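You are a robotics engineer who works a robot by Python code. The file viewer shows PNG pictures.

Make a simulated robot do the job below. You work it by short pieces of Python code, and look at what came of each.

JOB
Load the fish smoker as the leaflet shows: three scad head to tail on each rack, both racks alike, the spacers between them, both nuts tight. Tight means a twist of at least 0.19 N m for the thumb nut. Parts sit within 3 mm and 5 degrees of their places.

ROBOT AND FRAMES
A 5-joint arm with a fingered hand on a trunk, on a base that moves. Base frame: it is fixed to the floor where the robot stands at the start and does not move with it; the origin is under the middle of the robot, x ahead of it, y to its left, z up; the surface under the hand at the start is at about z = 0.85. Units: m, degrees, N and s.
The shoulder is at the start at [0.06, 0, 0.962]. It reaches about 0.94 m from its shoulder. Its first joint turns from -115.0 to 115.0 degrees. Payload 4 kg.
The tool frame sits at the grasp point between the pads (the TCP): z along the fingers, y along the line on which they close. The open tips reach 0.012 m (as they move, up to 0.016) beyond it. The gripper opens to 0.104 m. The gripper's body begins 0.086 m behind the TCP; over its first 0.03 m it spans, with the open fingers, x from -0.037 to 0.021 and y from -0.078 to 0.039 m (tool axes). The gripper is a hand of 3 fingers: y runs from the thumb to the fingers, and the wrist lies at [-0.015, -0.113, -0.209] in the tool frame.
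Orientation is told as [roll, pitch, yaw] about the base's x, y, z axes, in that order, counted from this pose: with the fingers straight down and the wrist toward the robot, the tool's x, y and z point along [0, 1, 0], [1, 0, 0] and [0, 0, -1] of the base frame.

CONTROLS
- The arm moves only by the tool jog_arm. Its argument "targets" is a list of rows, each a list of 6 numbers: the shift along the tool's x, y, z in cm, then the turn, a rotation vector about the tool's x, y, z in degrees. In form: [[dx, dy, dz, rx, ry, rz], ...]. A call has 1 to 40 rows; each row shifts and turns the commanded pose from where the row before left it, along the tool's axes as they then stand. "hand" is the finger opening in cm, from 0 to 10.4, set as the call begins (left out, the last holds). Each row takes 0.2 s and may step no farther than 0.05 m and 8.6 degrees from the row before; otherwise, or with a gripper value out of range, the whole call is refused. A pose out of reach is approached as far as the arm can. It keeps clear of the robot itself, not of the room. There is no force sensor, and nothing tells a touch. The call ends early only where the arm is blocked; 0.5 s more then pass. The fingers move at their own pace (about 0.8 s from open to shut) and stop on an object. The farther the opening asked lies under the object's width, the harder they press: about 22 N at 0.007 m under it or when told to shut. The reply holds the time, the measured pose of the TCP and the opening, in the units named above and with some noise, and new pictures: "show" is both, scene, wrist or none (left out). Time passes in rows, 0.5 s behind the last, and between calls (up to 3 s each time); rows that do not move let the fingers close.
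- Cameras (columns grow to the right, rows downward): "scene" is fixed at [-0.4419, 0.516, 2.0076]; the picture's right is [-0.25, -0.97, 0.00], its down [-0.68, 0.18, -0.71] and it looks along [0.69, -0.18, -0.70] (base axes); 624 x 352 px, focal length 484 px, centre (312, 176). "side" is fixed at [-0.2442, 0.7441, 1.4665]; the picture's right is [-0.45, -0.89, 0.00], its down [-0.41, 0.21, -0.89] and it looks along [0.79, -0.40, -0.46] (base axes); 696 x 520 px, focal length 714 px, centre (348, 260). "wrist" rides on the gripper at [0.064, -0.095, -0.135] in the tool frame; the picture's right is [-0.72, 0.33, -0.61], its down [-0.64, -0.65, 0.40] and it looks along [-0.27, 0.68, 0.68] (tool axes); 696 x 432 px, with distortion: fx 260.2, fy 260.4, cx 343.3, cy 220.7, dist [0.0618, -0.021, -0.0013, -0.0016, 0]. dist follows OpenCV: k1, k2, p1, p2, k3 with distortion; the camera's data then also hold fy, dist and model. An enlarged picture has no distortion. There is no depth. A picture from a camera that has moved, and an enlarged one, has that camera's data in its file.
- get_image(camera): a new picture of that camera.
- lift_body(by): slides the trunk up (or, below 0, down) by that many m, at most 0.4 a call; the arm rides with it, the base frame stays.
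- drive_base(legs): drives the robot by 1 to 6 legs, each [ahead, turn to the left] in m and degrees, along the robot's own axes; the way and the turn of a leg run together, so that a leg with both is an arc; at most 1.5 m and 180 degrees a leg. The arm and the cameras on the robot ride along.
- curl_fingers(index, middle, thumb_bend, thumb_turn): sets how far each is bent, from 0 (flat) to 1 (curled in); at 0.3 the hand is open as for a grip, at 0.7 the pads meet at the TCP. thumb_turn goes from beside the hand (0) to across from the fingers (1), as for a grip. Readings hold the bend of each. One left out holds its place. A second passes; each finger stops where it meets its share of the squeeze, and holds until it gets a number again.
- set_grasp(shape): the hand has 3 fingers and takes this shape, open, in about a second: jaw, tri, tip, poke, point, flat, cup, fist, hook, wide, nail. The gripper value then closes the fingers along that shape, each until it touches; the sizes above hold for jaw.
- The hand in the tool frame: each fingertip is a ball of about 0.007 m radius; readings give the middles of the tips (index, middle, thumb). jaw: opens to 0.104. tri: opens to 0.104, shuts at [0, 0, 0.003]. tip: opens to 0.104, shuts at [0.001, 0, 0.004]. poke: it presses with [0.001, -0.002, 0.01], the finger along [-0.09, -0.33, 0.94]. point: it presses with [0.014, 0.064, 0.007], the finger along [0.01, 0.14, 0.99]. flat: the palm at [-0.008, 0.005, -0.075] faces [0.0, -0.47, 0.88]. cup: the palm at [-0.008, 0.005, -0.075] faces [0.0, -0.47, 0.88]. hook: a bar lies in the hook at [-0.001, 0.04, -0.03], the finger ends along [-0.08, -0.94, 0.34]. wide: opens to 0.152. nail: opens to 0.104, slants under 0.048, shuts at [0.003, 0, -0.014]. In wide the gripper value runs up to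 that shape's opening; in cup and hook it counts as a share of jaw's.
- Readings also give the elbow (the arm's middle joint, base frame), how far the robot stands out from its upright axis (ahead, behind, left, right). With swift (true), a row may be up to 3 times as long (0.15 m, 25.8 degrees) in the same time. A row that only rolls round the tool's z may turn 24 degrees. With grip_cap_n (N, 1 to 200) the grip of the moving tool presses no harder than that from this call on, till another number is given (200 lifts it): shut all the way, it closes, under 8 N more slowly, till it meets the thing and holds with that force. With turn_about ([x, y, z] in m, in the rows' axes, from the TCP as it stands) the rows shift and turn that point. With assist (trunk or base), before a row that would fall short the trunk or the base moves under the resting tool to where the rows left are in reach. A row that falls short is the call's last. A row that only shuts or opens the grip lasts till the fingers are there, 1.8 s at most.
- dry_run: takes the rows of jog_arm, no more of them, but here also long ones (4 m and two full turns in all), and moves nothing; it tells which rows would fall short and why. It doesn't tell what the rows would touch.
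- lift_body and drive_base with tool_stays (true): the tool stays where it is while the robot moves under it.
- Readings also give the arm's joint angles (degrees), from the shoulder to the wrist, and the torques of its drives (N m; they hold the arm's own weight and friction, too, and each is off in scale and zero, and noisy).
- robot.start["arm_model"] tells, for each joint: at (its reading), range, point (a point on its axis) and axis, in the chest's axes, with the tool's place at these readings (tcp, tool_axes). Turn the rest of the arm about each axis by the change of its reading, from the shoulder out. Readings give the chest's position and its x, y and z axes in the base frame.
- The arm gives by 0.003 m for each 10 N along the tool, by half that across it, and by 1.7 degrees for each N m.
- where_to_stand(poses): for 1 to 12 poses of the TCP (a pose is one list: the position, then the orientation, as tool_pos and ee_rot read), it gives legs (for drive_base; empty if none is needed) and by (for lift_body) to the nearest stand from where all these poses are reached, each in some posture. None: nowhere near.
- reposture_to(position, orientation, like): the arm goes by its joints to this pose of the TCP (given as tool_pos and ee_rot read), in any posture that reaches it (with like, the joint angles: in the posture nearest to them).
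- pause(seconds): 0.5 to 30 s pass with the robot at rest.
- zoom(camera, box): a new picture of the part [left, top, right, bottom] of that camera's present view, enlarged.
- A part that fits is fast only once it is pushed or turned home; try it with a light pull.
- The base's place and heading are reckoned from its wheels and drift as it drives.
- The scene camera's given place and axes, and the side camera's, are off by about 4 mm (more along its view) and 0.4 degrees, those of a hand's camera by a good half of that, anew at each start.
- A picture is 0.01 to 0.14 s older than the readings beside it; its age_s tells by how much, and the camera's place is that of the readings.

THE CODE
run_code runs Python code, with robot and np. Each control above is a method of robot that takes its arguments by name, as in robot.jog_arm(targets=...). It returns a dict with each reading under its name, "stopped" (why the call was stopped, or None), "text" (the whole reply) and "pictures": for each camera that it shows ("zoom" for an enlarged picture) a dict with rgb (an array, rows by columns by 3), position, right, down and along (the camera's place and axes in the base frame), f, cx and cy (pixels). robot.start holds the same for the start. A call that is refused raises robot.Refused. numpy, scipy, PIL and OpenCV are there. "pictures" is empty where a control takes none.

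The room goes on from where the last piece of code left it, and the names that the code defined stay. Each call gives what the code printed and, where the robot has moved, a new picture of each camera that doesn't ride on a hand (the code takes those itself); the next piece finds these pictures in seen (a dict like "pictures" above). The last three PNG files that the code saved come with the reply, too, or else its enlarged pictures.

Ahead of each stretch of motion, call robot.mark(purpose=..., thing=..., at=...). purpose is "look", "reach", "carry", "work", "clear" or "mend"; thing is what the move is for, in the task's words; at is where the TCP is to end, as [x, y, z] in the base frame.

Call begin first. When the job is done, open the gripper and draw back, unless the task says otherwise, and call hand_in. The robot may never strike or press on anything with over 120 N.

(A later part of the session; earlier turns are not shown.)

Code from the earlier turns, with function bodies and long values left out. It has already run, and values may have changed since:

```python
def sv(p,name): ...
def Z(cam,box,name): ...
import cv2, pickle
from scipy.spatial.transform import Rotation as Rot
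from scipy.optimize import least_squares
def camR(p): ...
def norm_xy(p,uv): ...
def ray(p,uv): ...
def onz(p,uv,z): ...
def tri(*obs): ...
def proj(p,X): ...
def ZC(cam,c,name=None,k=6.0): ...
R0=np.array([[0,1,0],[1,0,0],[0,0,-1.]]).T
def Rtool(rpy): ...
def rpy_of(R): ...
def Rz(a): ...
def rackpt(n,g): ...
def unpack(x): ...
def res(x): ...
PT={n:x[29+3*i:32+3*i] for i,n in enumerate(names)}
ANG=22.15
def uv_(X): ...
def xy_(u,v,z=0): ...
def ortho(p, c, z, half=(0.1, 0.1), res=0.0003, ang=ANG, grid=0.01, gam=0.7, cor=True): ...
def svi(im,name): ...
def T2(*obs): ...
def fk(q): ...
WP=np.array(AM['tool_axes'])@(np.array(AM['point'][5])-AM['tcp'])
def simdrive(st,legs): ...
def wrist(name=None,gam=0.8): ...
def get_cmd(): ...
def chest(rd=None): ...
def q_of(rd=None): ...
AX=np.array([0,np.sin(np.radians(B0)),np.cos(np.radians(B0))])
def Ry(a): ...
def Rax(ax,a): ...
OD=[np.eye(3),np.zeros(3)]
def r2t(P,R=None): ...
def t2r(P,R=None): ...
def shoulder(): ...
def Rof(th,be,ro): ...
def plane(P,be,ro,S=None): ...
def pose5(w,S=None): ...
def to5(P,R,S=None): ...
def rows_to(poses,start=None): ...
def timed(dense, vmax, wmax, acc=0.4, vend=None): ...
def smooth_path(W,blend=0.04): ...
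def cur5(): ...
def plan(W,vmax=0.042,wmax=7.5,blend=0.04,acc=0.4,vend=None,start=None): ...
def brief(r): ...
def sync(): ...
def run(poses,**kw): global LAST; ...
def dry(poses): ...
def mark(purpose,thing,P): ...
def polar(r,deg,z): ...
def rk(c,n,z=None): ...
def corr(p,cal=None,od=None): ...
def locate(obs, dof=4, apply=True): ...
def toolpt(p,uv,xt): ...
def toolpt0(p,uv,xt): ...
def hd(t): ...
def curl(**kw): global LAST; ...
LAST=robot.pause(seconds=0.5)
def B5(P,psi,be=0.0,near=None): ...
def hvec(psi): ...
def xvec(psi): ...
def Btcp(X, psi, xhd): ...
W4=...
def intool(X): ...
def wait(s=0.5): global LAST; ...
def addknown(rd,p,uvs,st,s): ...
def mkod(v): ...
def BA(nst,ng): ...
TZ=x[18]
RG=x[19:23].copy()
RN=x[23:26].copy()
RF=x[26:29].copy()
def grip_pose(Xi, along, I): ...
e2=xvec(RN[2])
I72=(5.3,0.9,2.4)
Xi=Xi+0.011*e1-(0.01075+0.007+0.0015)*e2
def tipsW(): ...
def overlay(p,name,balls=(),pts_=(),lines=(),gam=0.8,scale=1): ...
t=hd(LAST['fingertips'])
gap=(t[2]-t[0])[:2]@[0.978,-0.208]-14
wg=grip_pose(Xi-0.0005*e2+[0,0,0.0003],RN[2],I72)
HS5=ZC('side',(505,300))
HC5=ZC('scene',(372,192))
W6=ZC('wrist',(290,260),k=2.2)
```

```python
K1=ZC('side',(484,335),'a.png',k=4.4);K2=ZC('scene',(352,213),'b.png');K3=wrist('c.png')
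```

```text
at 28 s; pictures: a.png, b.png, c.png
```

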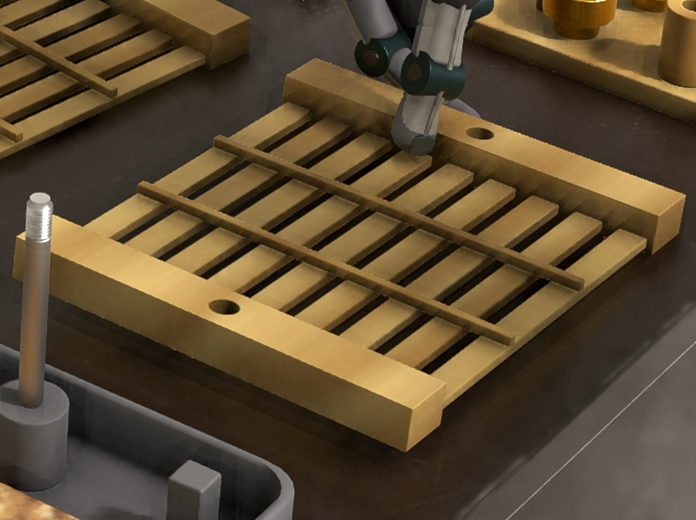

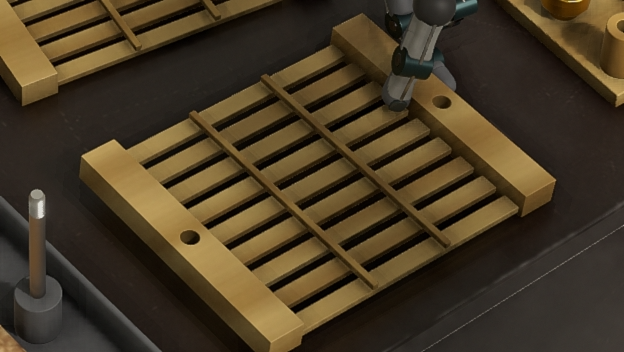

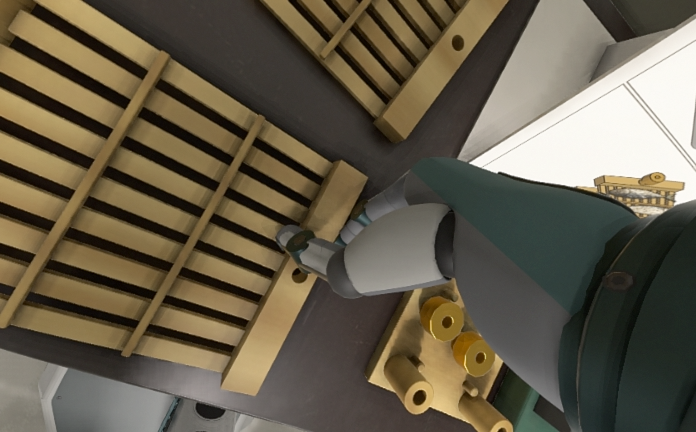

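```python
def fitrack(obs,init):
    def mk(v): return v[:3],Rz(v[3])@Rot.from_euler('xy',v[4:6],degrees=True).as_matrix()
    def f(v):
        t,R=mk(v);return np.concatenate([proj(corr(p),t+R@rackpt(n,RG))[0]-uv for n,p,uv in obs])
    s=least_squares(f,np.r_[init,0,0],x_scale='jac');t,R=mk(s.x)
    print('rack',s.x.round(4),'(yaw, left-up, far-down) res',s.fun.round(1));print('  Lh',t+R@rackpt('Lh',RG),'Rh',t+R@rackpt('Rh',RG));return t,R
rt,rR=fitrack([('Lh',K1,(224,306)),('Rh',K1,(480,133)),('Lnl',K1,(412,407)),('Lnr',K1,(445,383)),('Lnl0',K1,(405,451)),('Rnl',K1,(657,217)),('Rnr',K1,(686,195)),('Rfl',K1,(285,76)),('Rfr',K1,(316,58)),
('Lh',K2,(190,237)),('Rh',K2,(441,102)),('Lfl',K2,(80,156)),('Lfr',K2,(114,139)),('Rfl',K2,(332,29)),('Rfr',K2,(363,13)),('Rnl',K2,(525,197)),('Rnr',K2,(556,179))],[RN[0],RN[1],TZ,RN[2]])
print(hd([intool(rt+rR@rackpt('Rh',RG))]))
```

```text
rack [ 0.4807  0.1405  0.8581 22.6745  4.7911  0.093 ] (yaw, left-up, far-down) res [-1.1  0.4 -0.9  0.6 -0.2  1.4  0.7 -1.   0.1 -0.4  1.7 -1.  -0.5  0.2  0.3 -0.2 -1.1  0.2 -0.7  0.1  0.7  0.3  0.7 -0.7 -0.6 -0.2  0.9 -0.9 -0.8  0.3  1.2
 -0.1 -0.2  1.1]
  Lh [0.4478 0.2192 0.8808] Rh [0.5145 0.0594 0.8662]
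[[ 17.5848 -14.1865  -6.2919]]
at 28 s; pictures: none, as the robot has not moved
```

```python
mark('carry','rack',[0.4334+0.03,0.3017-0.02,0.89])
w=cur5();run(plan([w+[0,0,0.03,0,0]],vmax=0.012));print(hd(LAST['fingertips']))
K1=ZC('side',(484,320),'a.png',k=4.4);K2=ZC('scene',(354,205),'b.png')
```

```text
t 29.9 stopped None | true [0.5318 0.044  0.8903] uv [ 0.5091 -0.1598] rpy [ 0.1 37.1 10.1] | err mm [-0.5 -0.2 -0.7] deg [0.1 0.1 0.1]
   w 0.0169 bend [0.67, 1.0, 0.67, 0.85] tips [[0.008, 0.0113, 0.0039], [-0.0101, -0.007, -0.0577], [0.031, -0.0107, -0.001]] q [104.5  40.7  66.4  73.    0.5] tq [  0.04 -18.16  -6.49   0.16   0.05] trunk [-0.475, 0.515]
[[  8.       6.678    9.9148]
 [-10.1     29.1317 -50.2955]
 [ 31.      -7.944   -7.2377]]
at 30 s; pictures: scene, side, a.png, b.png
```

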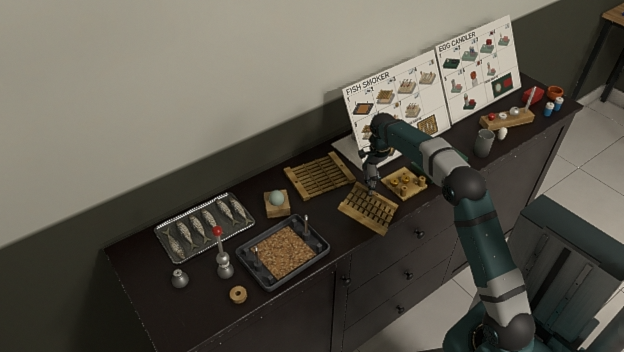

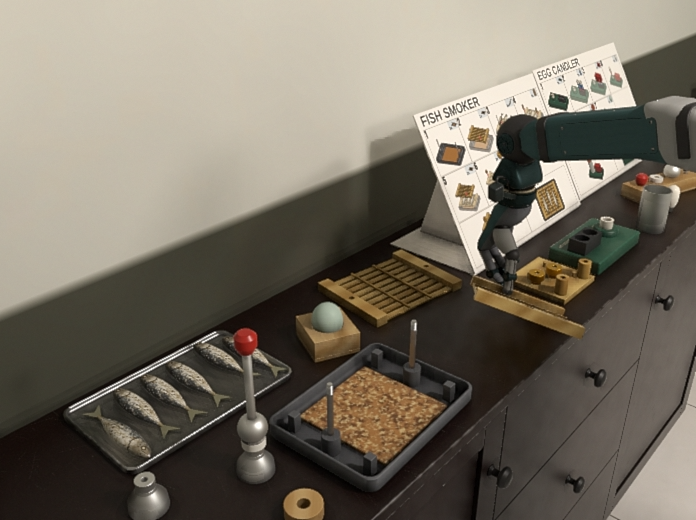

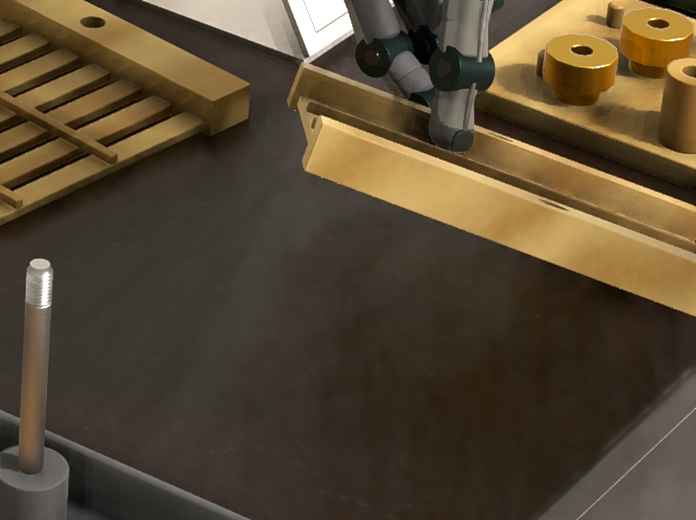

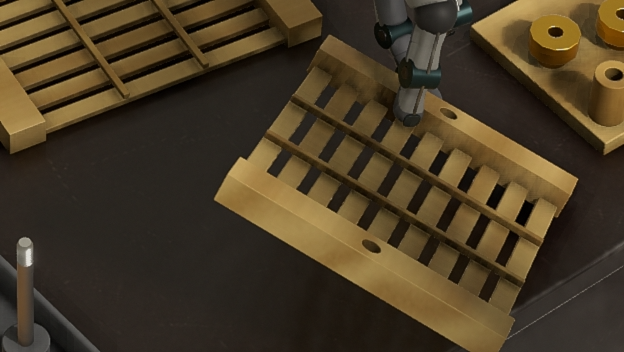

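```python
rt,rR=fitrack([('Lh',K1,(554,204)),('Rh',K1,(501,137)),('Lfl',K1,(326,122)),('Lfl0',K1,(305,170)),('Rfr',K1,(305,61)),
('Lh',K2,(372,246)),('Rh',K2,(449,113)),('Lfl',K2,(229,172)),('Lfl0',K2,(215,199)),('Lfr',K2,(240,157)),('Rfr',K2,(331,35)),('Rnr',K2,(578,180))],[RN[0],RN[1],TZ+0.05,RN[2]])
for n in ('Rfr0','Rnr0','Lfl0','Lnl0'): print(n,uv_(rt+rR@rackpt(n,RG)))
print(tipsW(),(tipsW()-rt)@rR)
```

```text
rack [  0.4512   0.1027   0.9081  47.6257  23.7779 -15.2967] (yaw, left-up, far-down) res [ 0.7  0.8  0.7  0.2 -2.2  0.1  0.8 -1.6 -1.6  0.   0.3  0.6  0.7  0.9 -0.3  1.5 -0.2 -0.5  1.2 -0.5 -0.5 -0.6  0.9 -0.4]
  Lh [0.3883 0.1425 0.9555] Rh [0.5183 0.049  0.8879]
Rfr0 [ 0.5704 -0.1197  0.8901]
Rnr0 [ 0.4385 -0.1826  0.8501]
Lfl0 [0.4748 0.0326 0.966 ]
Lnl0 [ 0.3429 -0.0302  0.9261]
[[0.5369 0.053  0.8804]
 [0.5623 0.0391 0.9405]
 [0.5185 0.0731 0.8976]] [[ 0.013  -0.1016  0.0095]
 [ 0.0354 -0.1047  0.0723]
 [ 0.0199 -0.0704  0.0132]]
at 30 s; pictures: none, as the robot has not moved
```

```python
mark('mend','rack',wg)
w=cur5();run(plan([w-[0,0,0.015,0,0]],vmax=0.008));print(hd(LAST['fingertips']))
curl(thumb_bend=0.74,thumb_turn=0.78)
K1=ZC('side',(494,320),'a.png',k=4.2);K2=ZC('scene',(357,208),'b.png')
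```

```text
t 30.8 stopped None | true [0.5333 0.0445 0.875 ] uv [ 0.5107 -0.1598] rpy [ 0.1 37.2 10.1] | err mm [ 1.   0.4 -1. ] deg [0.  0.2 0.1]
   w 0.0167 bend [0.67, 1.0, 0.67, 0.85] tips [[0.008, 0.0113, 0.0039], [-0.0101, -0.007, -0.0577], [0.031, -0.0107, -0.001]] q [104.6  41.5  67.4  71.3   0.5] tq [  0.19 -18.84  -6.48  -0.01  -0.01] trunk [-0.475, 0.515]
[[  8.       6.678    9.9148]
 [-10.1     29.1317 -50.2955]
 [ 31.      -7.944   -7.2377]]
bend [0.71, 1.0, 0.7, 0.76] w 0.0187 stopped None tips [[0.0065, 0.0059, 0.0023], [-0.0101, -0.007, -0.0577], [0.0392, -0.0045, -0.0029]]
   x,h,d [[6.5, 3.3, 5.4], [-10.1, 29.1, -50.3], [39.2, -1.8, -5.0]]
at 32 s; pictures: scene, side, a.png, b.png
```

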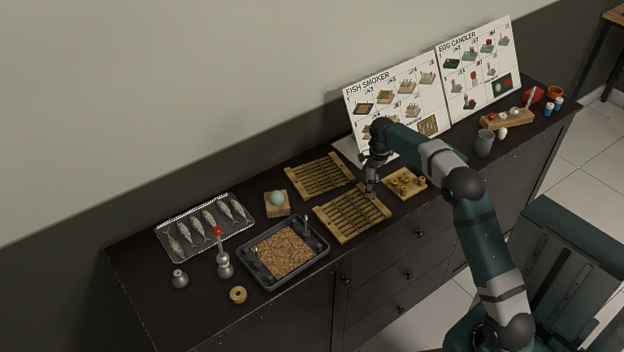

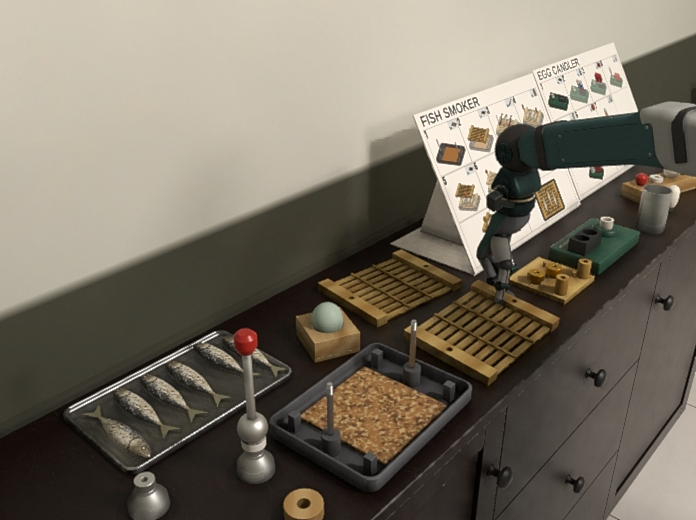

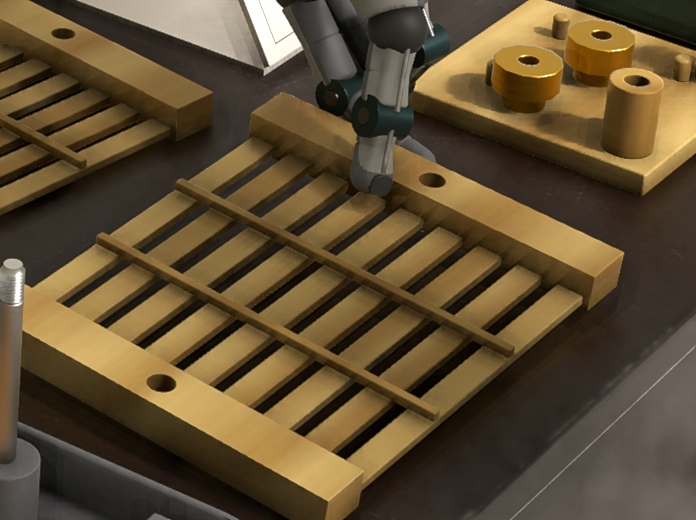

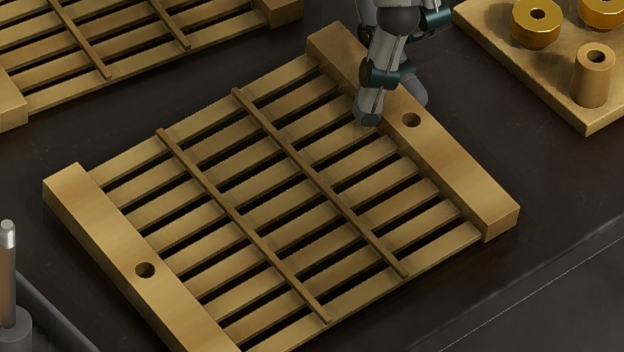

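```python
rt,rR=fitrack([('Lh',K1,(161,383)),('Rh',K1,(432,180)),('Lnl',K1,(328,502)),('Lnr',K1,(363,471)),('Rnl',K1,(593,277)),('Rnr',K1,(624,253)),('Rfl',K1,(251,112)),('Rfr',K1,(283,92)),('Rnl0',K1,(586,311)),
('Lh',K2,(145,270)),('Rh',K2,(411,120)),('Lfl',K2,(42,181)),('Lfr',K2,(76,162)),('Rfl',K2,(307,36)),('Rfr',K2,(337,20)),('Rnl',K2,(488,226)),('Rnr',K2,(520,207))],[RN[0],RN[1],TZ,RN[2]])
for n in ('Rfr0','Rnr0','Lfl0','Lnl0'): print(n,uv_(rt+rR@rackpt(n,RG)))
print((tipsW()-rt)@rR)
```

```text
rack [ 0.4858  0.1427  0.8587 19.9572 -1.9063 -4.1901] (yaw, left-up, far-down) res [-0.6  0.4 -0.7  0.2 -0.4 -0.4  0.7  0.2  1.2  0.4 -0.5 -0.3 -0.   0.2 -0.9 -0.8  0.6  0.1 -0.4  0.5 -0.2 -0.1  0.3 -0.8  0.3 -0.2 -0.2  0.9  0.9  0.   0.1
 -0.2 -0.1  0. ]
  Lh [0.4551 0.2245 0.8712] Rh [0.514  0.0611 0.877 ]
Rfr0 [ 0.5752 -0.1513  0.8675]
Rnr0 [ 0.4243 -0.1456  0.8564]
Lfl0 [0.5832 0.0436 0.861 ]
Lnl0 [0.4322 0.0494 0.8499]
[[ 0.016  -0.1029  0.0059]
 [ 0.0428 -0.1256  0.059 ]
 [ 0.0173 -0.0702  0.0174]]
at 32 s; pictures: none, as the robot has not moved
```

```python
w=cur5();run(plan([w-[0,0,0.0135,0,0]],vmax=0.008));print(hd(LAST['fingertips']))
curl(thumb_bend=0.72,thumb_turn=0.45)
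K1=ZC('side',(484,335),'a.png',k=4.4);K2=ZC('scene',(352,213),'b.png')
```

```text
t 33.1 stopped None | true [0.5325 0.0457 0.8693] uv [ 0.5104 -0.1584] rpy [ 0.  36.8  9.9] | err mm [0.3 1.5 6.8] deg [ 0.  -0.2 -0. ]
   w 0.0114 bend [0.71, 1.0, 0.7, 0.82] tips [[0.0072, 0.0062, 0.0031], [-0.0101, -0.007, -0.0577], [0.0305, -0.0046, 0.0]] q [104.5  42.1  67.7  70.    0.7] tq [ 1.58 -9.24 -1.13 -0.28 -0.05] trunk [-0.475, 0.515]
[[  7.2      3.0862   6.2069]
 [-10.1     29.1317 -50.2955]
 [ 30.5     -3.6739  -2.7682]]
bend [0.73, 1.0, 0.65, 0.79] w 0.014 stopped None tips [[0.007, 0.0006, 0.0014], [-0.0101, -0.007, -0.0577], [0.0331, -0.0096, -0.0033]]
   x,h,d [[7.0, -0.4, 1.5], [-10.1, 29.1, -50.3], [33.1, -5.7, -8.4]]
at 34 s; pictures: scene, side, a.png, b.png
```

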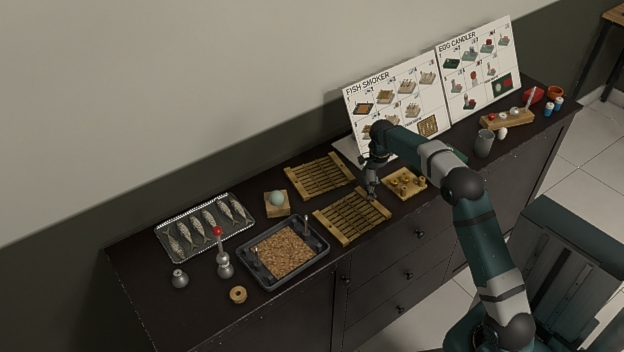

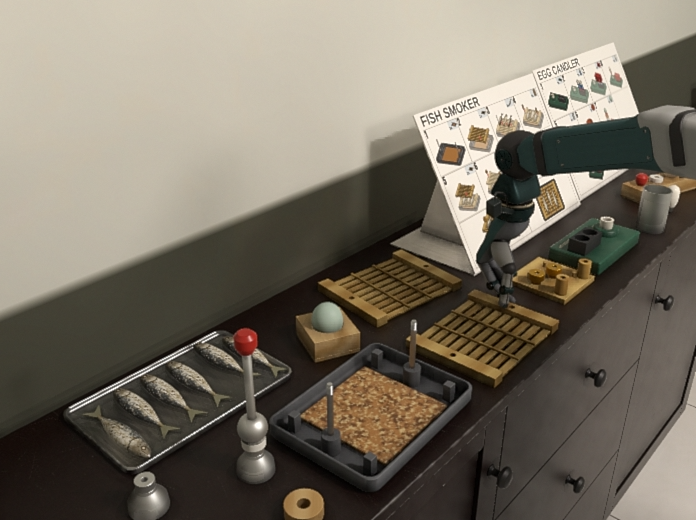

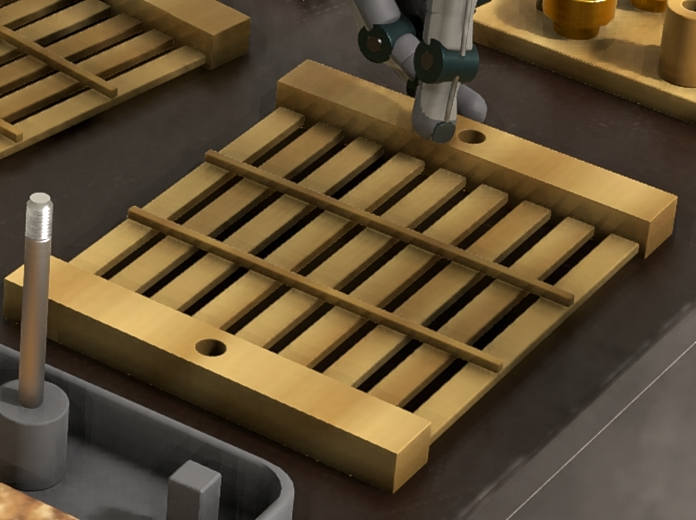

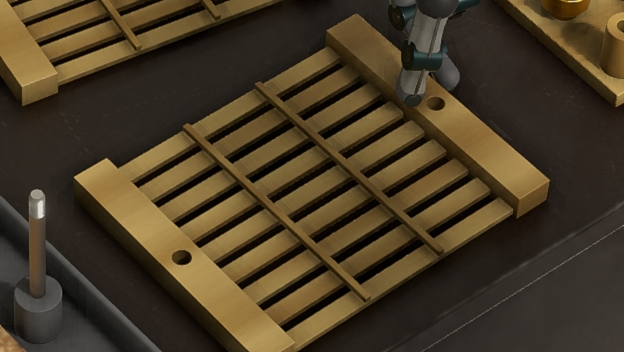

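```python
mark('mend','rack',cur5()+[0,0,0.09,0,0])
run(plan([cur5()+[0,0,0.09,0,0]],vmax=0.03));print(hd(LAST['fingertips']))
K1=ZC('side',(484,335),'a.png',k=4.4);K2=ZC('scene',(352,213),'b.png')
def Rgrip(psi_y,al,ph):
    # closing line y at yaw psi_y, dipping al toward the fingers; fingers leaning by ph to the right of y
    return Rz(psi_y)@Ry(al)@R0@Rax([0,1,0],ph)
for al,ph in [(6,30),(6,35),(8,30),(8,35),(10,30),(10,33)]:
    R=Rgrip(90,al,ph);a=R@AX;print(al,ph,'z',R[:,2],'plane',np.degrees(np.arctan2(a[1],a[0])).round(1),'beta',np.degrees(np.arccos(-a[2])).round(1),'wrist',R@WP,'cam',R@[0.064,-0.095,-0.135])
```

```text
t 35.8 stopped None | true [0.5323 0.0444 0.953 ] uv [ 0.5097 -0.1596] rpy [ 0. 37. 10.] | err mm [0.  0.2 0.5] deg [-0.   0.   0.1]
   w 0.0175 bend [0.73, 1.0, 0.62, 0.76] tips [[0.007, 0.0006, 0.0014], [-0.0101, -0.007, -0.0577], [0.0368, -0.0057, -0.0053]] q [104.6  39.   59.4  81.5   0.6] tq [  0.36 -17.87  -6.81   0.14  -0.04] trunk [-0.475, 0.515]
[[  7.      -0.3633   1.4792]
 [-10.1     29.1317 -50.2955]
 [ 36.8     -1.363   -7.663 ]]
6 30 z [-0.5    -0.0905 -0.8613] plane 127.2 beta 41.3 wrist [ 0.1177 -0.0946  0.1846] cam [ 0.0121 -0.0789  0.158 ]
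6 35 z [-0.5736 -0.0856 -0.8147] plane 130.8 beta 44.5 wrist [ 0.1324 -0.0958  0.1737] cam [ 0.025  -0.0791  0.1564]
8 30 z [-0.5    -0.1205 -0.8576] plane 128.6 beta 39.8 wrist [ 0.1177 -0.0881  0.1878] cam [ 0.0121 -0.0734  0.1607]
8 35 z [-0.5736 -0.114  -0.8112] plane 132.2 beta 43.0 wrist [ 0.1324 -0.0897  0.177 ] cam [ 0.025  -0.0736  0.1591]
10 30 z [-0.5    -0.1504 -0.8529] plane 130.2 beta 38.2 wrist [ 0.1177 -0.0815  0.1907] cam [ 0.0121 -0.0677  0.1631]
10 33 z [-0.5446 -0.1456 -0.8259] plane 132.4 beta 40.2 wrist [ 0.1266 -0.0826  0.1844] cam [ 0.0199 -0.0678  0.1623]
at 36 s; pictures: scene, side, a.png, b.png
```

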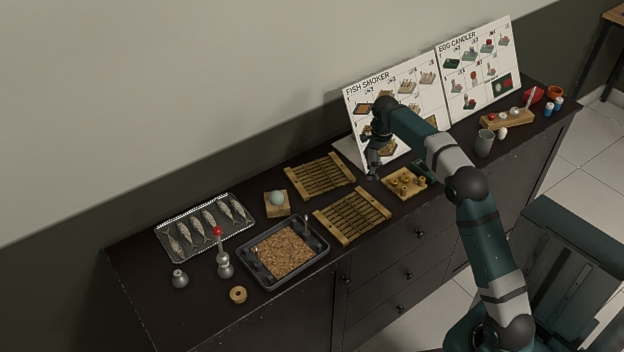

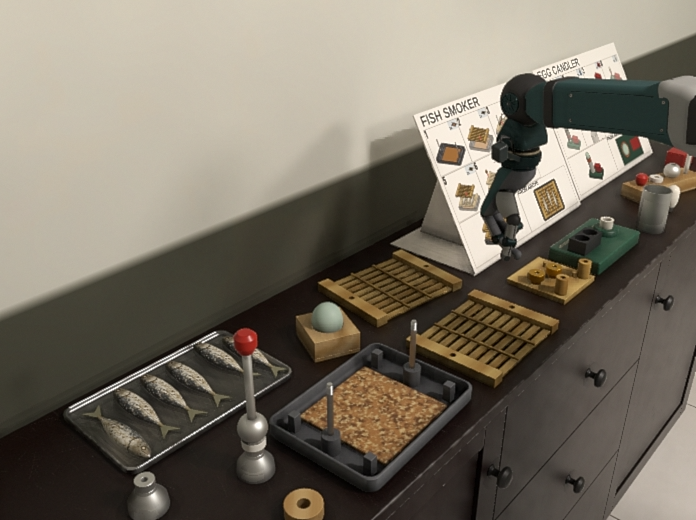

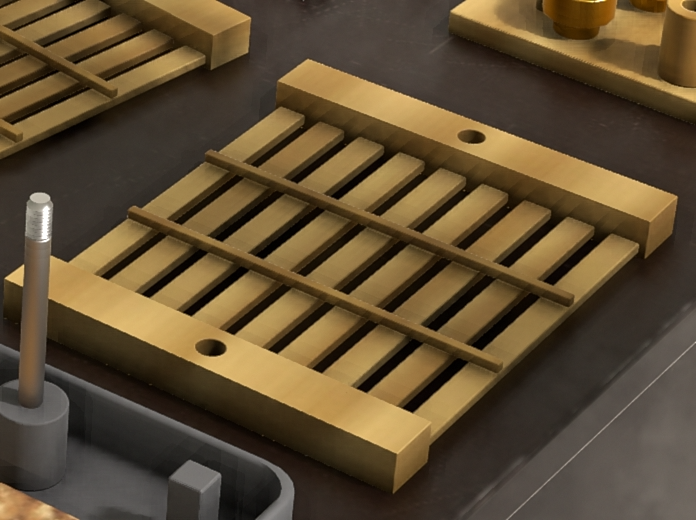

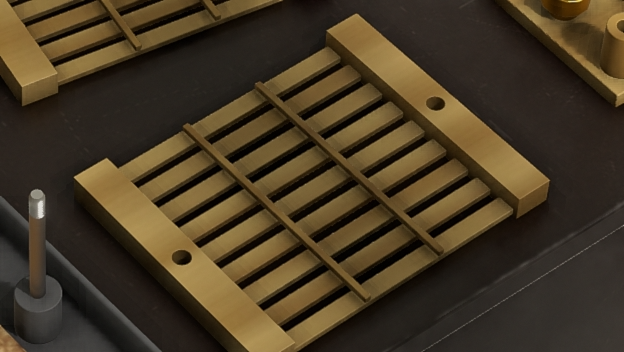

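```python
rt,rR=fitrack([('Lh',K1,(210,347)),('Rh',K1,(472,136)),('Lnl',K1,(397,453)),('Lnr',K1,(431,423)),('Lnl0',K1,(393,493)),('Lfl',K1,(4,279)),('Rnl',K1,(648,222)),('Rnr',K1,(678,198)),('Rfl',K1,(277,80)),('Rfr',K1,(310,59)),
('Lh',K2,(181,257)),('Rh',K2,(436,103)),('Lfl',K2,(73,176)),('Lfr',K2,(107,158)),('Rfl',K2,(326,30)),('Rfr',K2,(357,14)),('Rnl',K2,(518,198)),('Rnr',K2,(550,179))],[RN[0],RN[1],TZ,RN[2]])
RN1=np.array([rt[0],rt[1],np.degrees(np.arctan2(rR[1,0],rR[0,0]))])
SMC=(PT['rodL']+PT['rodR'])/2;d=PT['rodL']-PT['rodR'];SMA=np.degrees(np.arctan2(-d[0],d[1]));print('smoker',SMC,SMA,np.linalg.norm(d))
def basepose():
    x_,y_,h=LAST['robot x, y, heading'];c,Rc=chest();P=r2t(np.array([(x_+c[0])/2,(y_+c[1])/2,0]));return np.array([P[0],P[1],(h+np.degrees(np.arctan2(Rc[1,0],Rc[0,0])))/2+np.degrees(np.arctan2(OD[0][1,0],OD[0][0,0]))])
def rail_shift(P,R):
    # how far to drive straight so that the pose lies in the arm's plane
    b=basepose();S=shoulder();a=R@AX;n=np.array([-a[1],a[0],0]);n/=np.linalg.norm(n);Wp=P+R@WP;e=hvec(b[2])
    s=(n@(Wp-S))/(n@e);return s,np.linalg.norm(Wp-S-s*e)
print(basepose(),uv_(basepose()[:2]))
for al,ph,sk in [(7,-33,0),(7,-35,0),(7,-35,4),(7,-38,0)]:
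    R1_=Rgrip(RN1[2]+90-sk,al,ph);R2_=Rz(SMA-RN1[2])@R1_
    print(al,ph,sk,rail_shift(rk(RN1,'Lh'),R1_),rail_shift(PT['rodL']+[0,0,0.02],R2_))
```

```text
rack [ 0.4818  0.1425  0.8499 22.6623 -0.0073  0.0202] (yaw, left-up, far-down) res [-0.   0.5 -0.8  0.7 -0.4  0.6  0.2 -1.  -0.9  0.5 -0.2 -0.9  2.  -0.3 -0.4 -1.6  0.4  0.6 -2.5 -0.2  0.5  0.2 -0.2  0.4  0.8  0.5 -0.5 -0.4  1.2  0.2 -0.2
 -0.9  1.9  1.4  0.   1.2]
  Lh [0.4484 0.2227 0.8653] Rh [0.5153 0.0623 0.8653]
smoker [0.3974 0.3809 0.9549] 24.464323244952524 0.1740011723725181
[  0.006   -0.1283 115.0889] [-0.0428 -0.1211]
7 -33 0 (np.float64(-0.4991516986758178), np.float64(0.6641953495751831)) (np.float64(-0.31062742679664107), np.float64(0.7477510555362172))
7 -35 0 (np.float64(-0.4702124173042867), np.float64(0.6383757775934183)) (np.float64(-0.27852387512785765), np.float64(0.7193393157537404))
7 -35 4 (np.float64(-0.39776285874938166), np.float64(0.5899990718769201)) (np.float64(-0.19828026958067566), np.float64(0.6656800803069881))
7 -38 0 (np.float64(-0.43301494541778174), np.float64(0.6047186833119137)) (np.float64(-0.23741838661346262), np.float64(0.6823969394745473))
at 36 s; pictures: none, as the robot has not moved
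```

```python
W7=wrist('a.png');WZ=Z('wrist',[0,300,360,432],'b.png');WZ['cam']='wrist'
b=basepose()
def rect(z): return [np.r_[b[:2],z]+Rz(b[2])@np.array([sx*0.286,sy*0.326,0]) for sx,sy in ((1,1),(1,-1),(-1,-1),(-1,1),(1,1))]
def dens(L,n=12): return [a+(c-a)*t for a,c in zip(L,L[1:]) for t in np.linspace(0,1,n)]
overlay(W4|{'od':OD},'c.png',lines=[dens(rect(0.0)[:3]),dens(rect(0.3)[:3])],scale=1.5)
```

```text
at 36 s; pictures: a.png, b.png, c.png
```

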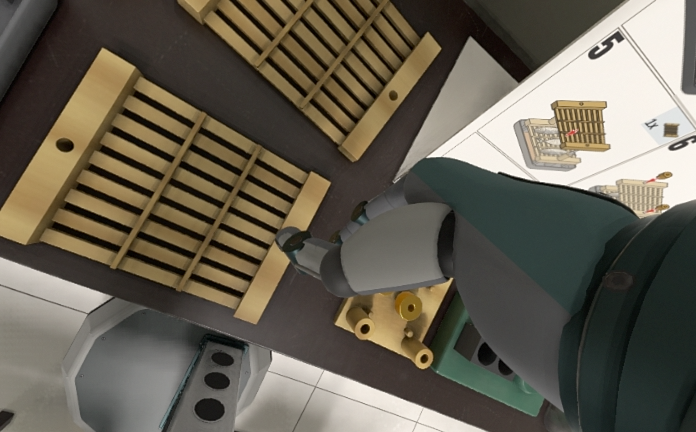

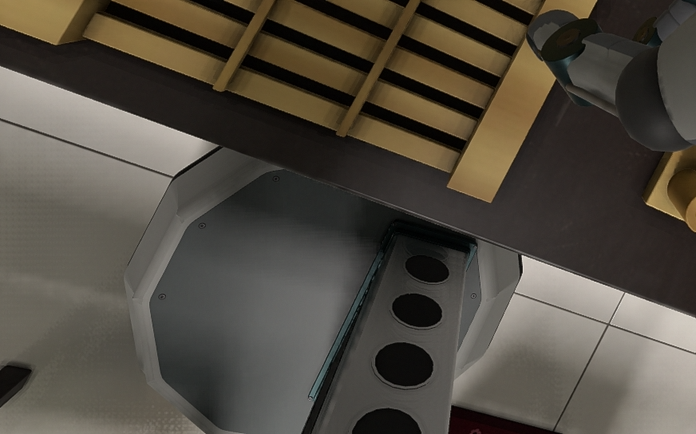

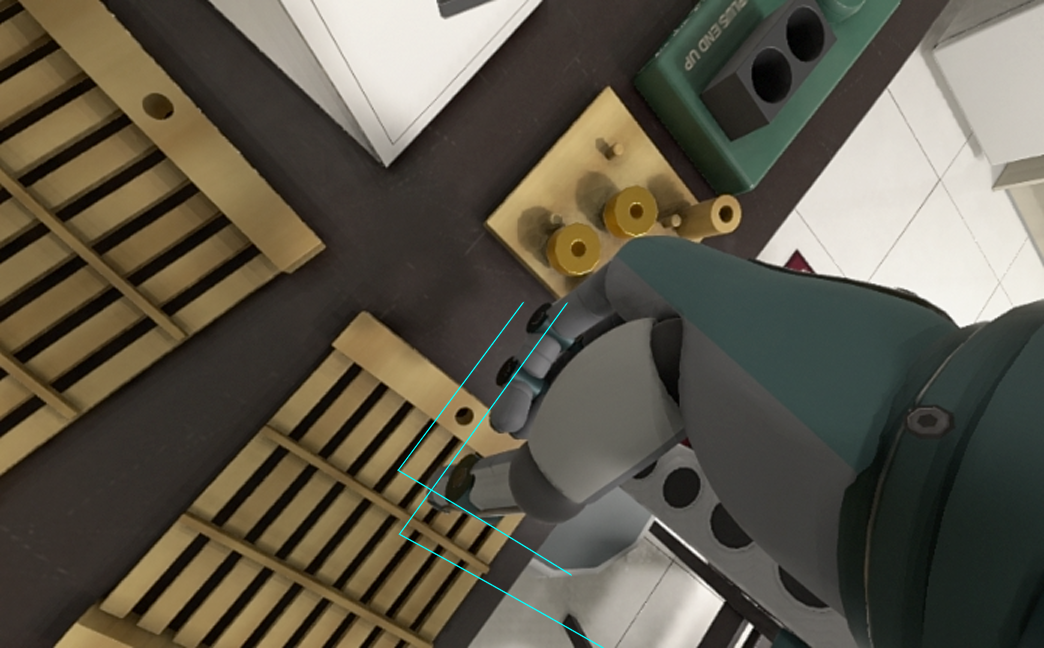

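```python
for q in [(452,406),(590,433),(10,385),(28,370)]: print(q,uv_(onz(corr(WZ),q,0.0)))
for q in [(532,167),(543,183),(625,35),(665,125),(385,415)]: print('W4',q,uv_(onz(corr(W4),q,0.0)))
p=Z('wrist',[0,340,160,432],'a.png');p=Z('wrist',[150,350,470,432],'b.png')
```

```text
(452, 406) [-0.35   -0.4476  0.    ]
(590, 433) [-0.335  -0.7712  0.    ]
(10, 385) [-0.4891  0.2622  0.    ]
(28, 370) [-0.4591  0.2508  0.    ]
W4 (532, 167) [-0.3626 -1.1977  0.    ]
W4 (543, 183) [-0.4812 -1.1907  0.    ]
W4 (625, 35) [-0.3409 -2.1804  0.    ]
W4 (665, 125) [-0.9862 -2.1286  0.    ]
W4 (385, 415) [-0.5076  0.2528  0.    ]
at 36 s; pictures: a.png, b.png
```

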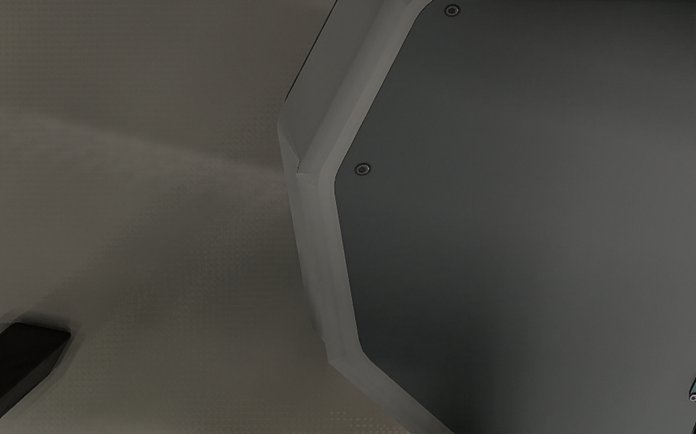

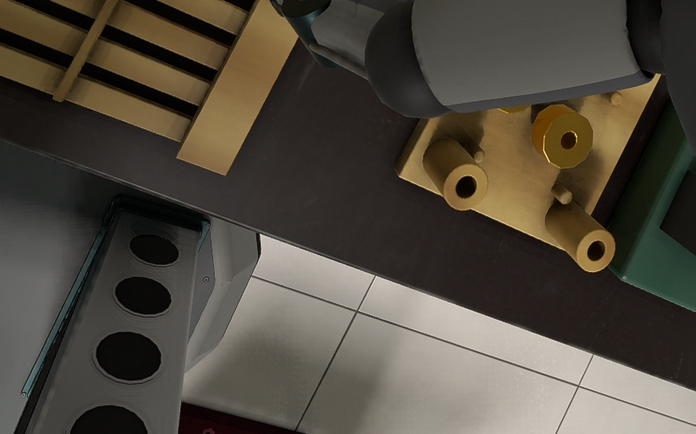

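```python
AL,PH=7,-34
RG1=Rgrip(RN1[2]+90,AL,PH)
def stand_for(P,R,us):
    a=uv_(R@AX);Wp=uv_(P+R@WP);return Wp[1]-(Wp[0]-us)*a[1]/a[0]
vs=stand_for(rk(RN1,'Lh'),RG1,0.025);vs2=stand_for(PT['rodL'],Rz(SMA-RN1[2])@RG1,0.025);print(vs,vs2)
def s_legs(goal):
    b=basepose()
    def f(v):
        e=simdrive(b,[[v[0],v[1]],[v[0],v[2]]]);return np.r_[(e[:2]-goal[:2])*100,e[2]-goal[2]]
    d=np.array(goal[:2])-b[:2];v=least_squares(f,[d@hvec(b[2])[:2]/2,0,0]).x
    return [[round(float(v[0]),4),round(float(v[1]),2)],[round(float(v[0]),4),round(float(v[2]),2)]]
goal=np.r_[xy_(0.025,vs-0.06)[:2],ANG+90];legs=s_legs(goal);print(legs)
def drive(legs,**kw):
    global LAST
    LAST=robot.drive_base(legs=legs,**kw);print('stopped',LAST['stopped']);sync();b=basepose();print('base uv',uv_(b[:2]),b[2]-ANG);brief(LAST)
mark('reach','rack',rk(RN1,'Lh'))
drive(legs,tool_stays=True)
W8=wrist('a.png')
```

```text
-0.49056274216812346 -0.28481019526932905
[[-0.218, 13.53], [-0.218, -16.47]]
stopped None
base uv [ 0.0261 -0.5572] 90.12473057996627
t 45.9 stopped None | true [0.5318 0.0428 0.9515] uv [ 0.5087 -0.1609] rpy [-0.2 37.1  9.7] | err mm [-0.5  0.8 -0.3] deg [-0.  -0.1  0. ]
   w 0.0187 bend [0.73, 1.0, 0.62, 0.75] tips [[0.007, 0.0006, 0.0014], [-0.0101, -0.007, -0.0577], [0.0385, -0.0064, -0.0053]] q [58.7 40.1 57.5 82.6 43.7] tq [ -0.14 -18.37  -6.63   0.04   0.08] trunk [-0.475, 0.515]
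at 46 s; pictures: scene, side, a.png
```

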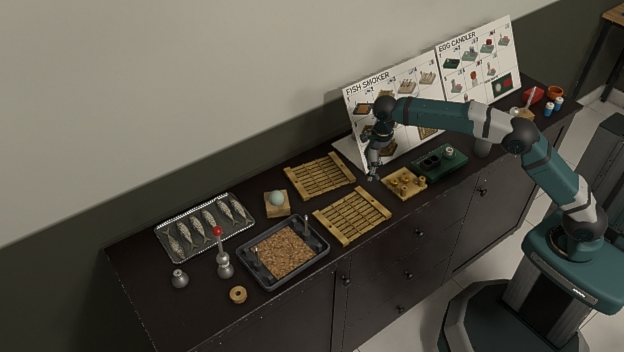

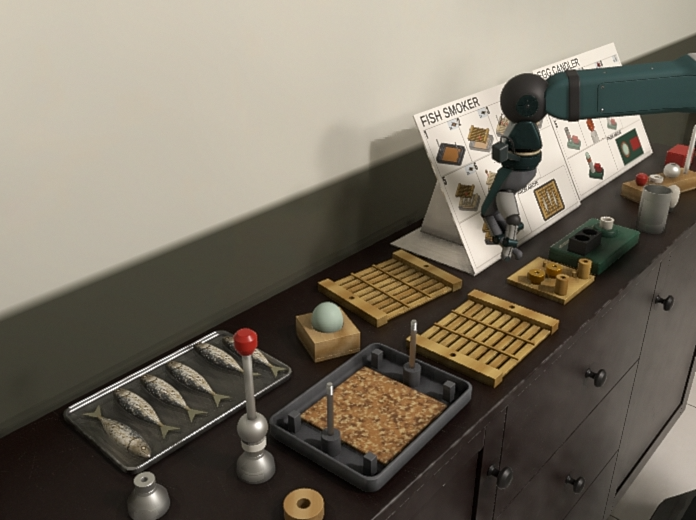

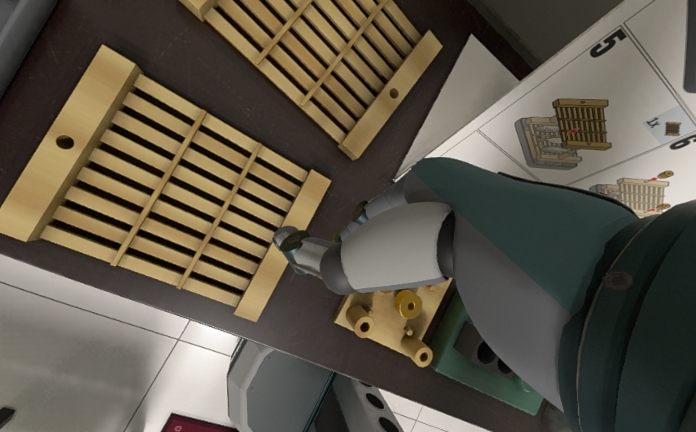

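```python
W7['od']=[OD[0].copy(),OD[1].copy()];W4['od']=W7['od']
def subpix(p,uv,win=4):
    g=cv2.cvtColor(np.ascontiguousarray(p['rgb']),cv2.COLOR_RGB2GRAY);c=np.array([[uv]],np.float32)
    return cv2.cornerSubPix(g,c,(win,win),(-1,-1),(3,40,0.01))[0,0].astype(float)
obs=[(rk(RN1,'Lh'),W8,(64.5,142)),(rk(RN1,'Lfl'),W8,subpix(W8,(103,44))),(rk(RN1,'Rfr'),W8,subpix(W8,(331,180))),(rk(RN1,'Rnr'),W8,subpix(W8,(254,322))),(rk(RN1,'Rnl'),W8,subpix(W8,(235,315))),(rk(RF,'Rh'),W8,(394,94)),(rk(RF,'Rfr'),W8,subpix(W8,(443,46))),(PT['nut2'],W8,(409,305)),(PT['sp1'],W8,(364.5,327)),(PT['sp2'],W8,(424,358))]
locate(obs,6,False);locate(obs,3)
def solve_grip(P,psi_y,al,ph0):
    S=shoulder()
    def f(ph):
        R=Rgrip(psi_y,al,ph[0]);a=R@AX;d=P+R@WP-S;return [(a[0]*d[1]-a[1]*d[0])]
    ph=least_squares(f,[ph0]).x[0];R=Rgrip(psi_y,al,ph);return to5(P,R),ph
Pg=rk(RN1,'Lh');Pg[2]=TZ+0.018
wg,ph=solve_grip(Pg,RN1[2]+90,AL,PH);print(wg,ph,cur5())
ps=plan([wg+[0.01,-0.03,0.09,0,0],wg+[0,0,0.04,0,0]],blend=0.05)
if dry(ps):
    mark('reach','rack',wg)
    LAST=robot.set_grasp(shape='jaw');print(LAST['fingertips'])
    run(ps,hand=3.4);print(tipsW())
    HS5=ZC('side',(455,335));HC5=ZC('scene',(335,212));W6=ZC('wrist',(310,270),k=2.2)
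    for p,n in ((HS5,'a.png'),(HC5,'b.png'),(W6,'c.png')): overlay(p,n,tipsW(),[rk(RN1,k) for k in ('Lh','Lfl','Lfr','Lnl','Lnr')])
```

```text
drift dx,dy,dyaw,dz,rx,ry [-0.0019  0.0241  2.6178  0.0006 -0.0415  0.1951] res [ 0.1 -0.4  0.3  0.1 -0.1  0.3 -0.3  0.3 -0.1  0.6 -0.5 -0.7  0.1 -0.   1.1  1.3  0.1 -0.2 -0.9 -1.2]
drift dx,dy,dyaw,dz,rx,ry [-0.0023  0.0241  2.6266] res [-0.3 -0.7  0.1 -0.4  0.1  0.2 -0.2  0.6 -0.1  0.9 -0.4 -0.7  0.   0.1  1.5  1.4  0.5 -0.  -0.4 -1. ]
[  0.4484   0.2226   0.8683  42.4144 -53.2366] -32.983635832182415 [ 0.5339  0.042   0.9518 -0.2073 43.6524]
19 rows: every row is in reach
[[0.0057, 0.0568, 0.0037], [-0.0112, 0.0543, 0.0051], [0.0064, -0.0581, 0.0016]]
t 51.1 stopped None | true [0.449  0.223  0.9092] uv [0.4999 0.0373] rpy [-33.1   7.1 112.6] | err mm [0.6 0.3 0.9] deg [-0.  -0.1 -0. ]
   w 0.0327 bend [0.57, 0.57, 0.58, 1.0] tips [[0.0058, 0.0245, 0.0034], [-0.0104, 0.0235, 0.0035], [0.0002, -0.0256, 0.0025]] q [ 40.1  38.2  74.3  25.  -53.3] tq [ -0.56 -18.69  -6.66  -0.61   0.11] trunk [-0.475, 0.515]
[[0.4371 0.2436 0.9002]
 [0.4497 0.2489 0.909 ]
 [0.46   0.1998 0.9102]]
at 51 s; pictures: scene, side, a.png, b.png, c.png
```

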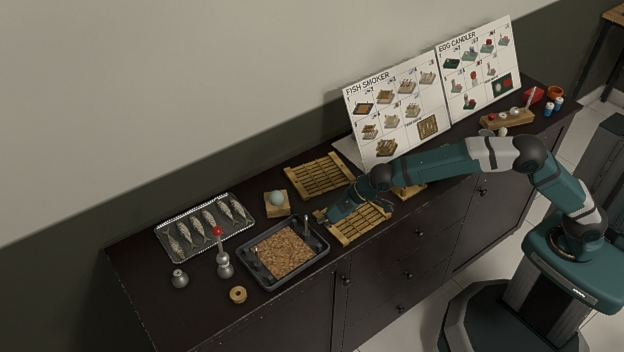

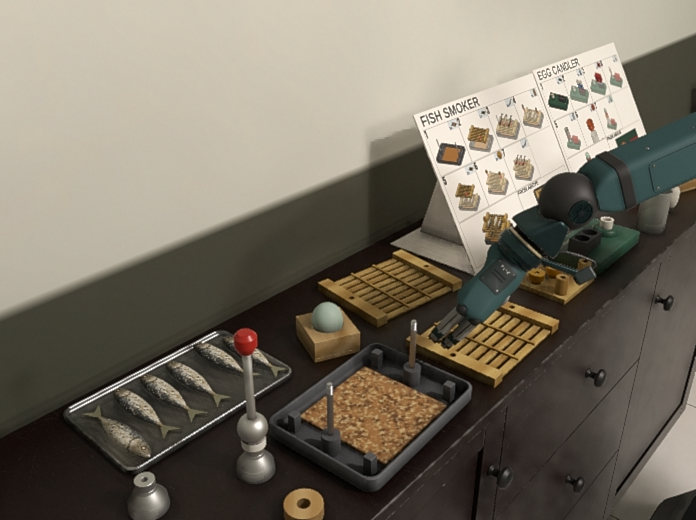

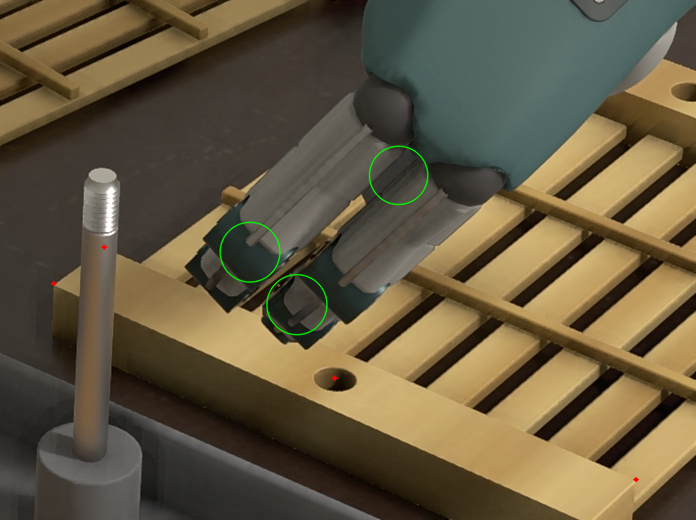

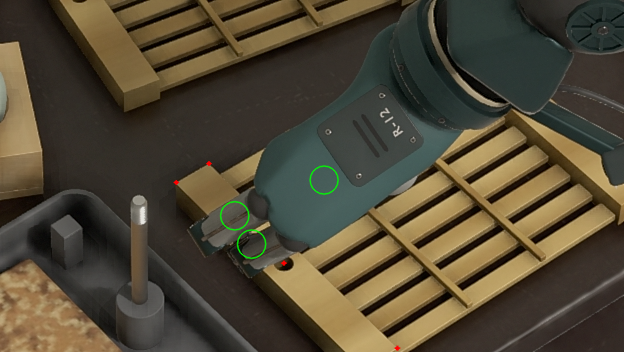

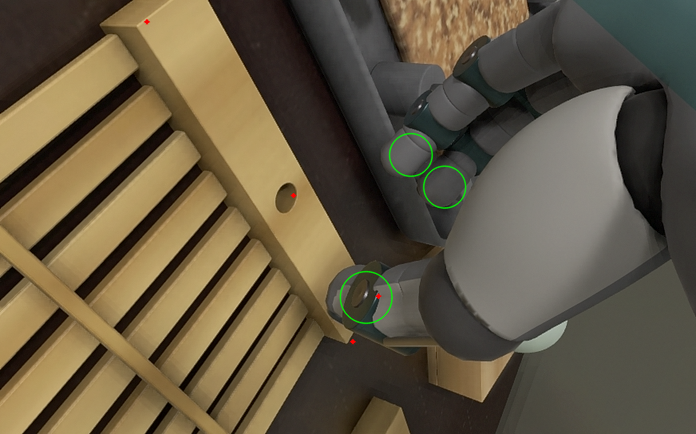

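```python
W9=ZC('wrist',(250,250),'a.png',k=1.5)
obs=[(rk(RN1,'Lh'),W6,(286,198)),(rk(RN1,'Lnr'),W6,(136,24)),(rk(RN1,'Lfr'),W6,(346,343))]
for n in ('Lnl','Lnr','Lfr','Lh','Rh','Rnl','Rnr','Rfl'): print(n,proj(corr(W9),rk(RN1,n))[0].round(0))
locate(obs,3,False);locate(obs,4,False);print(r2t(np.array(LAST['tool_pos']))-LAST['tool_pos'])
```

```text
Lnl [335.  83.]
Lnr [295. 113.]
Lfr [437. 333.]
Lh [396. 233.]
Rh [-61. 829.]
Rnl [-626.  818.]
Rnr [-1164.  1230.]
Rfl [215. 729.]
drift dx,dy,dyaw,dz,rx,ry [-0.0103  0.0233  2.4439] res [ 1.  -0.  -1.  -0.9  2.3  1.7]
drift dx,dy,dyaw,dz,rx,ry [-0.011   0.0221  2.6334  0.0018] res [-0.4 -0.6  0.1  0.2  0.3  0.4]
[-0.0106  0.0204  0.    ]
at 51 s; pictures: a.png
```

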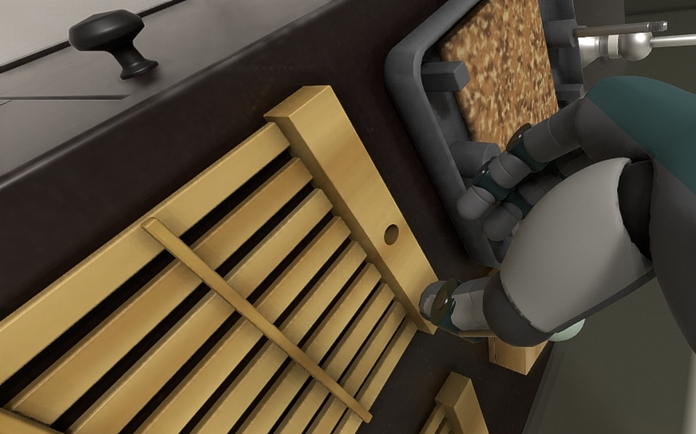

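```python
AL=5;Pg=rk(RN1,'Lh')-[0,0.001,0];Pg[2]=TZ+0.0142
Rt=Rgrip(RN1[2]+90,AL,-35);Pg[:2]-=(Rt@[0,0,0.003])[:2]
wg,ph=solve_grip(Pg,RN1[2]+90,AL,PH);print(wg,ph)
run(plan([wg],vmax=0.018,vend=0.2));print(tipsW()-[0,0,TZ])
HS5=ZC('side',(455,345));W6=ZC('wrist',(310,270),k=2.2)
for p,n in ((HS5,'a.png'),(W6,'c.png')): overlay(p,n,tipsW(),[rk(RN1,k) for k in ('Lh','Lfl','Lfr','Lnl','Lnr')])
```

```text
[  0.4467   0.2212   0.8645  45.0977 -53.3558] -34.78437792308885
t 52.8 stopped None | true [0.4458 0.2217 0.8669] uv [0.4965 0.0373] rpy [-34.7   4.6 112.4] | err mm [-0.9  0.6  2.4] deg [ 0.3  0.2 -0.2]
   w 0.0326 bend [0.58, 0.57, 0.58, 1.0] tips [[0.0054, 0.0228, 0.0035], [-0.0104, 0.0235, 0.0035], [0.0002, -0.0256, 0.0025]] q [ 39.9  39.3  80.7  14.7 -53. ] tq [ -0.95 -15.3   -3.81   0.31   0.19] trunk [-0.475, 0.515]
[[0.4351 0.2414 0.0088]
 [0.4466 0.2476 0.0177]
 [0.4568 0.1985 0.0165]]
at 53 s; pictures: scene, side, a.png, c.png
```

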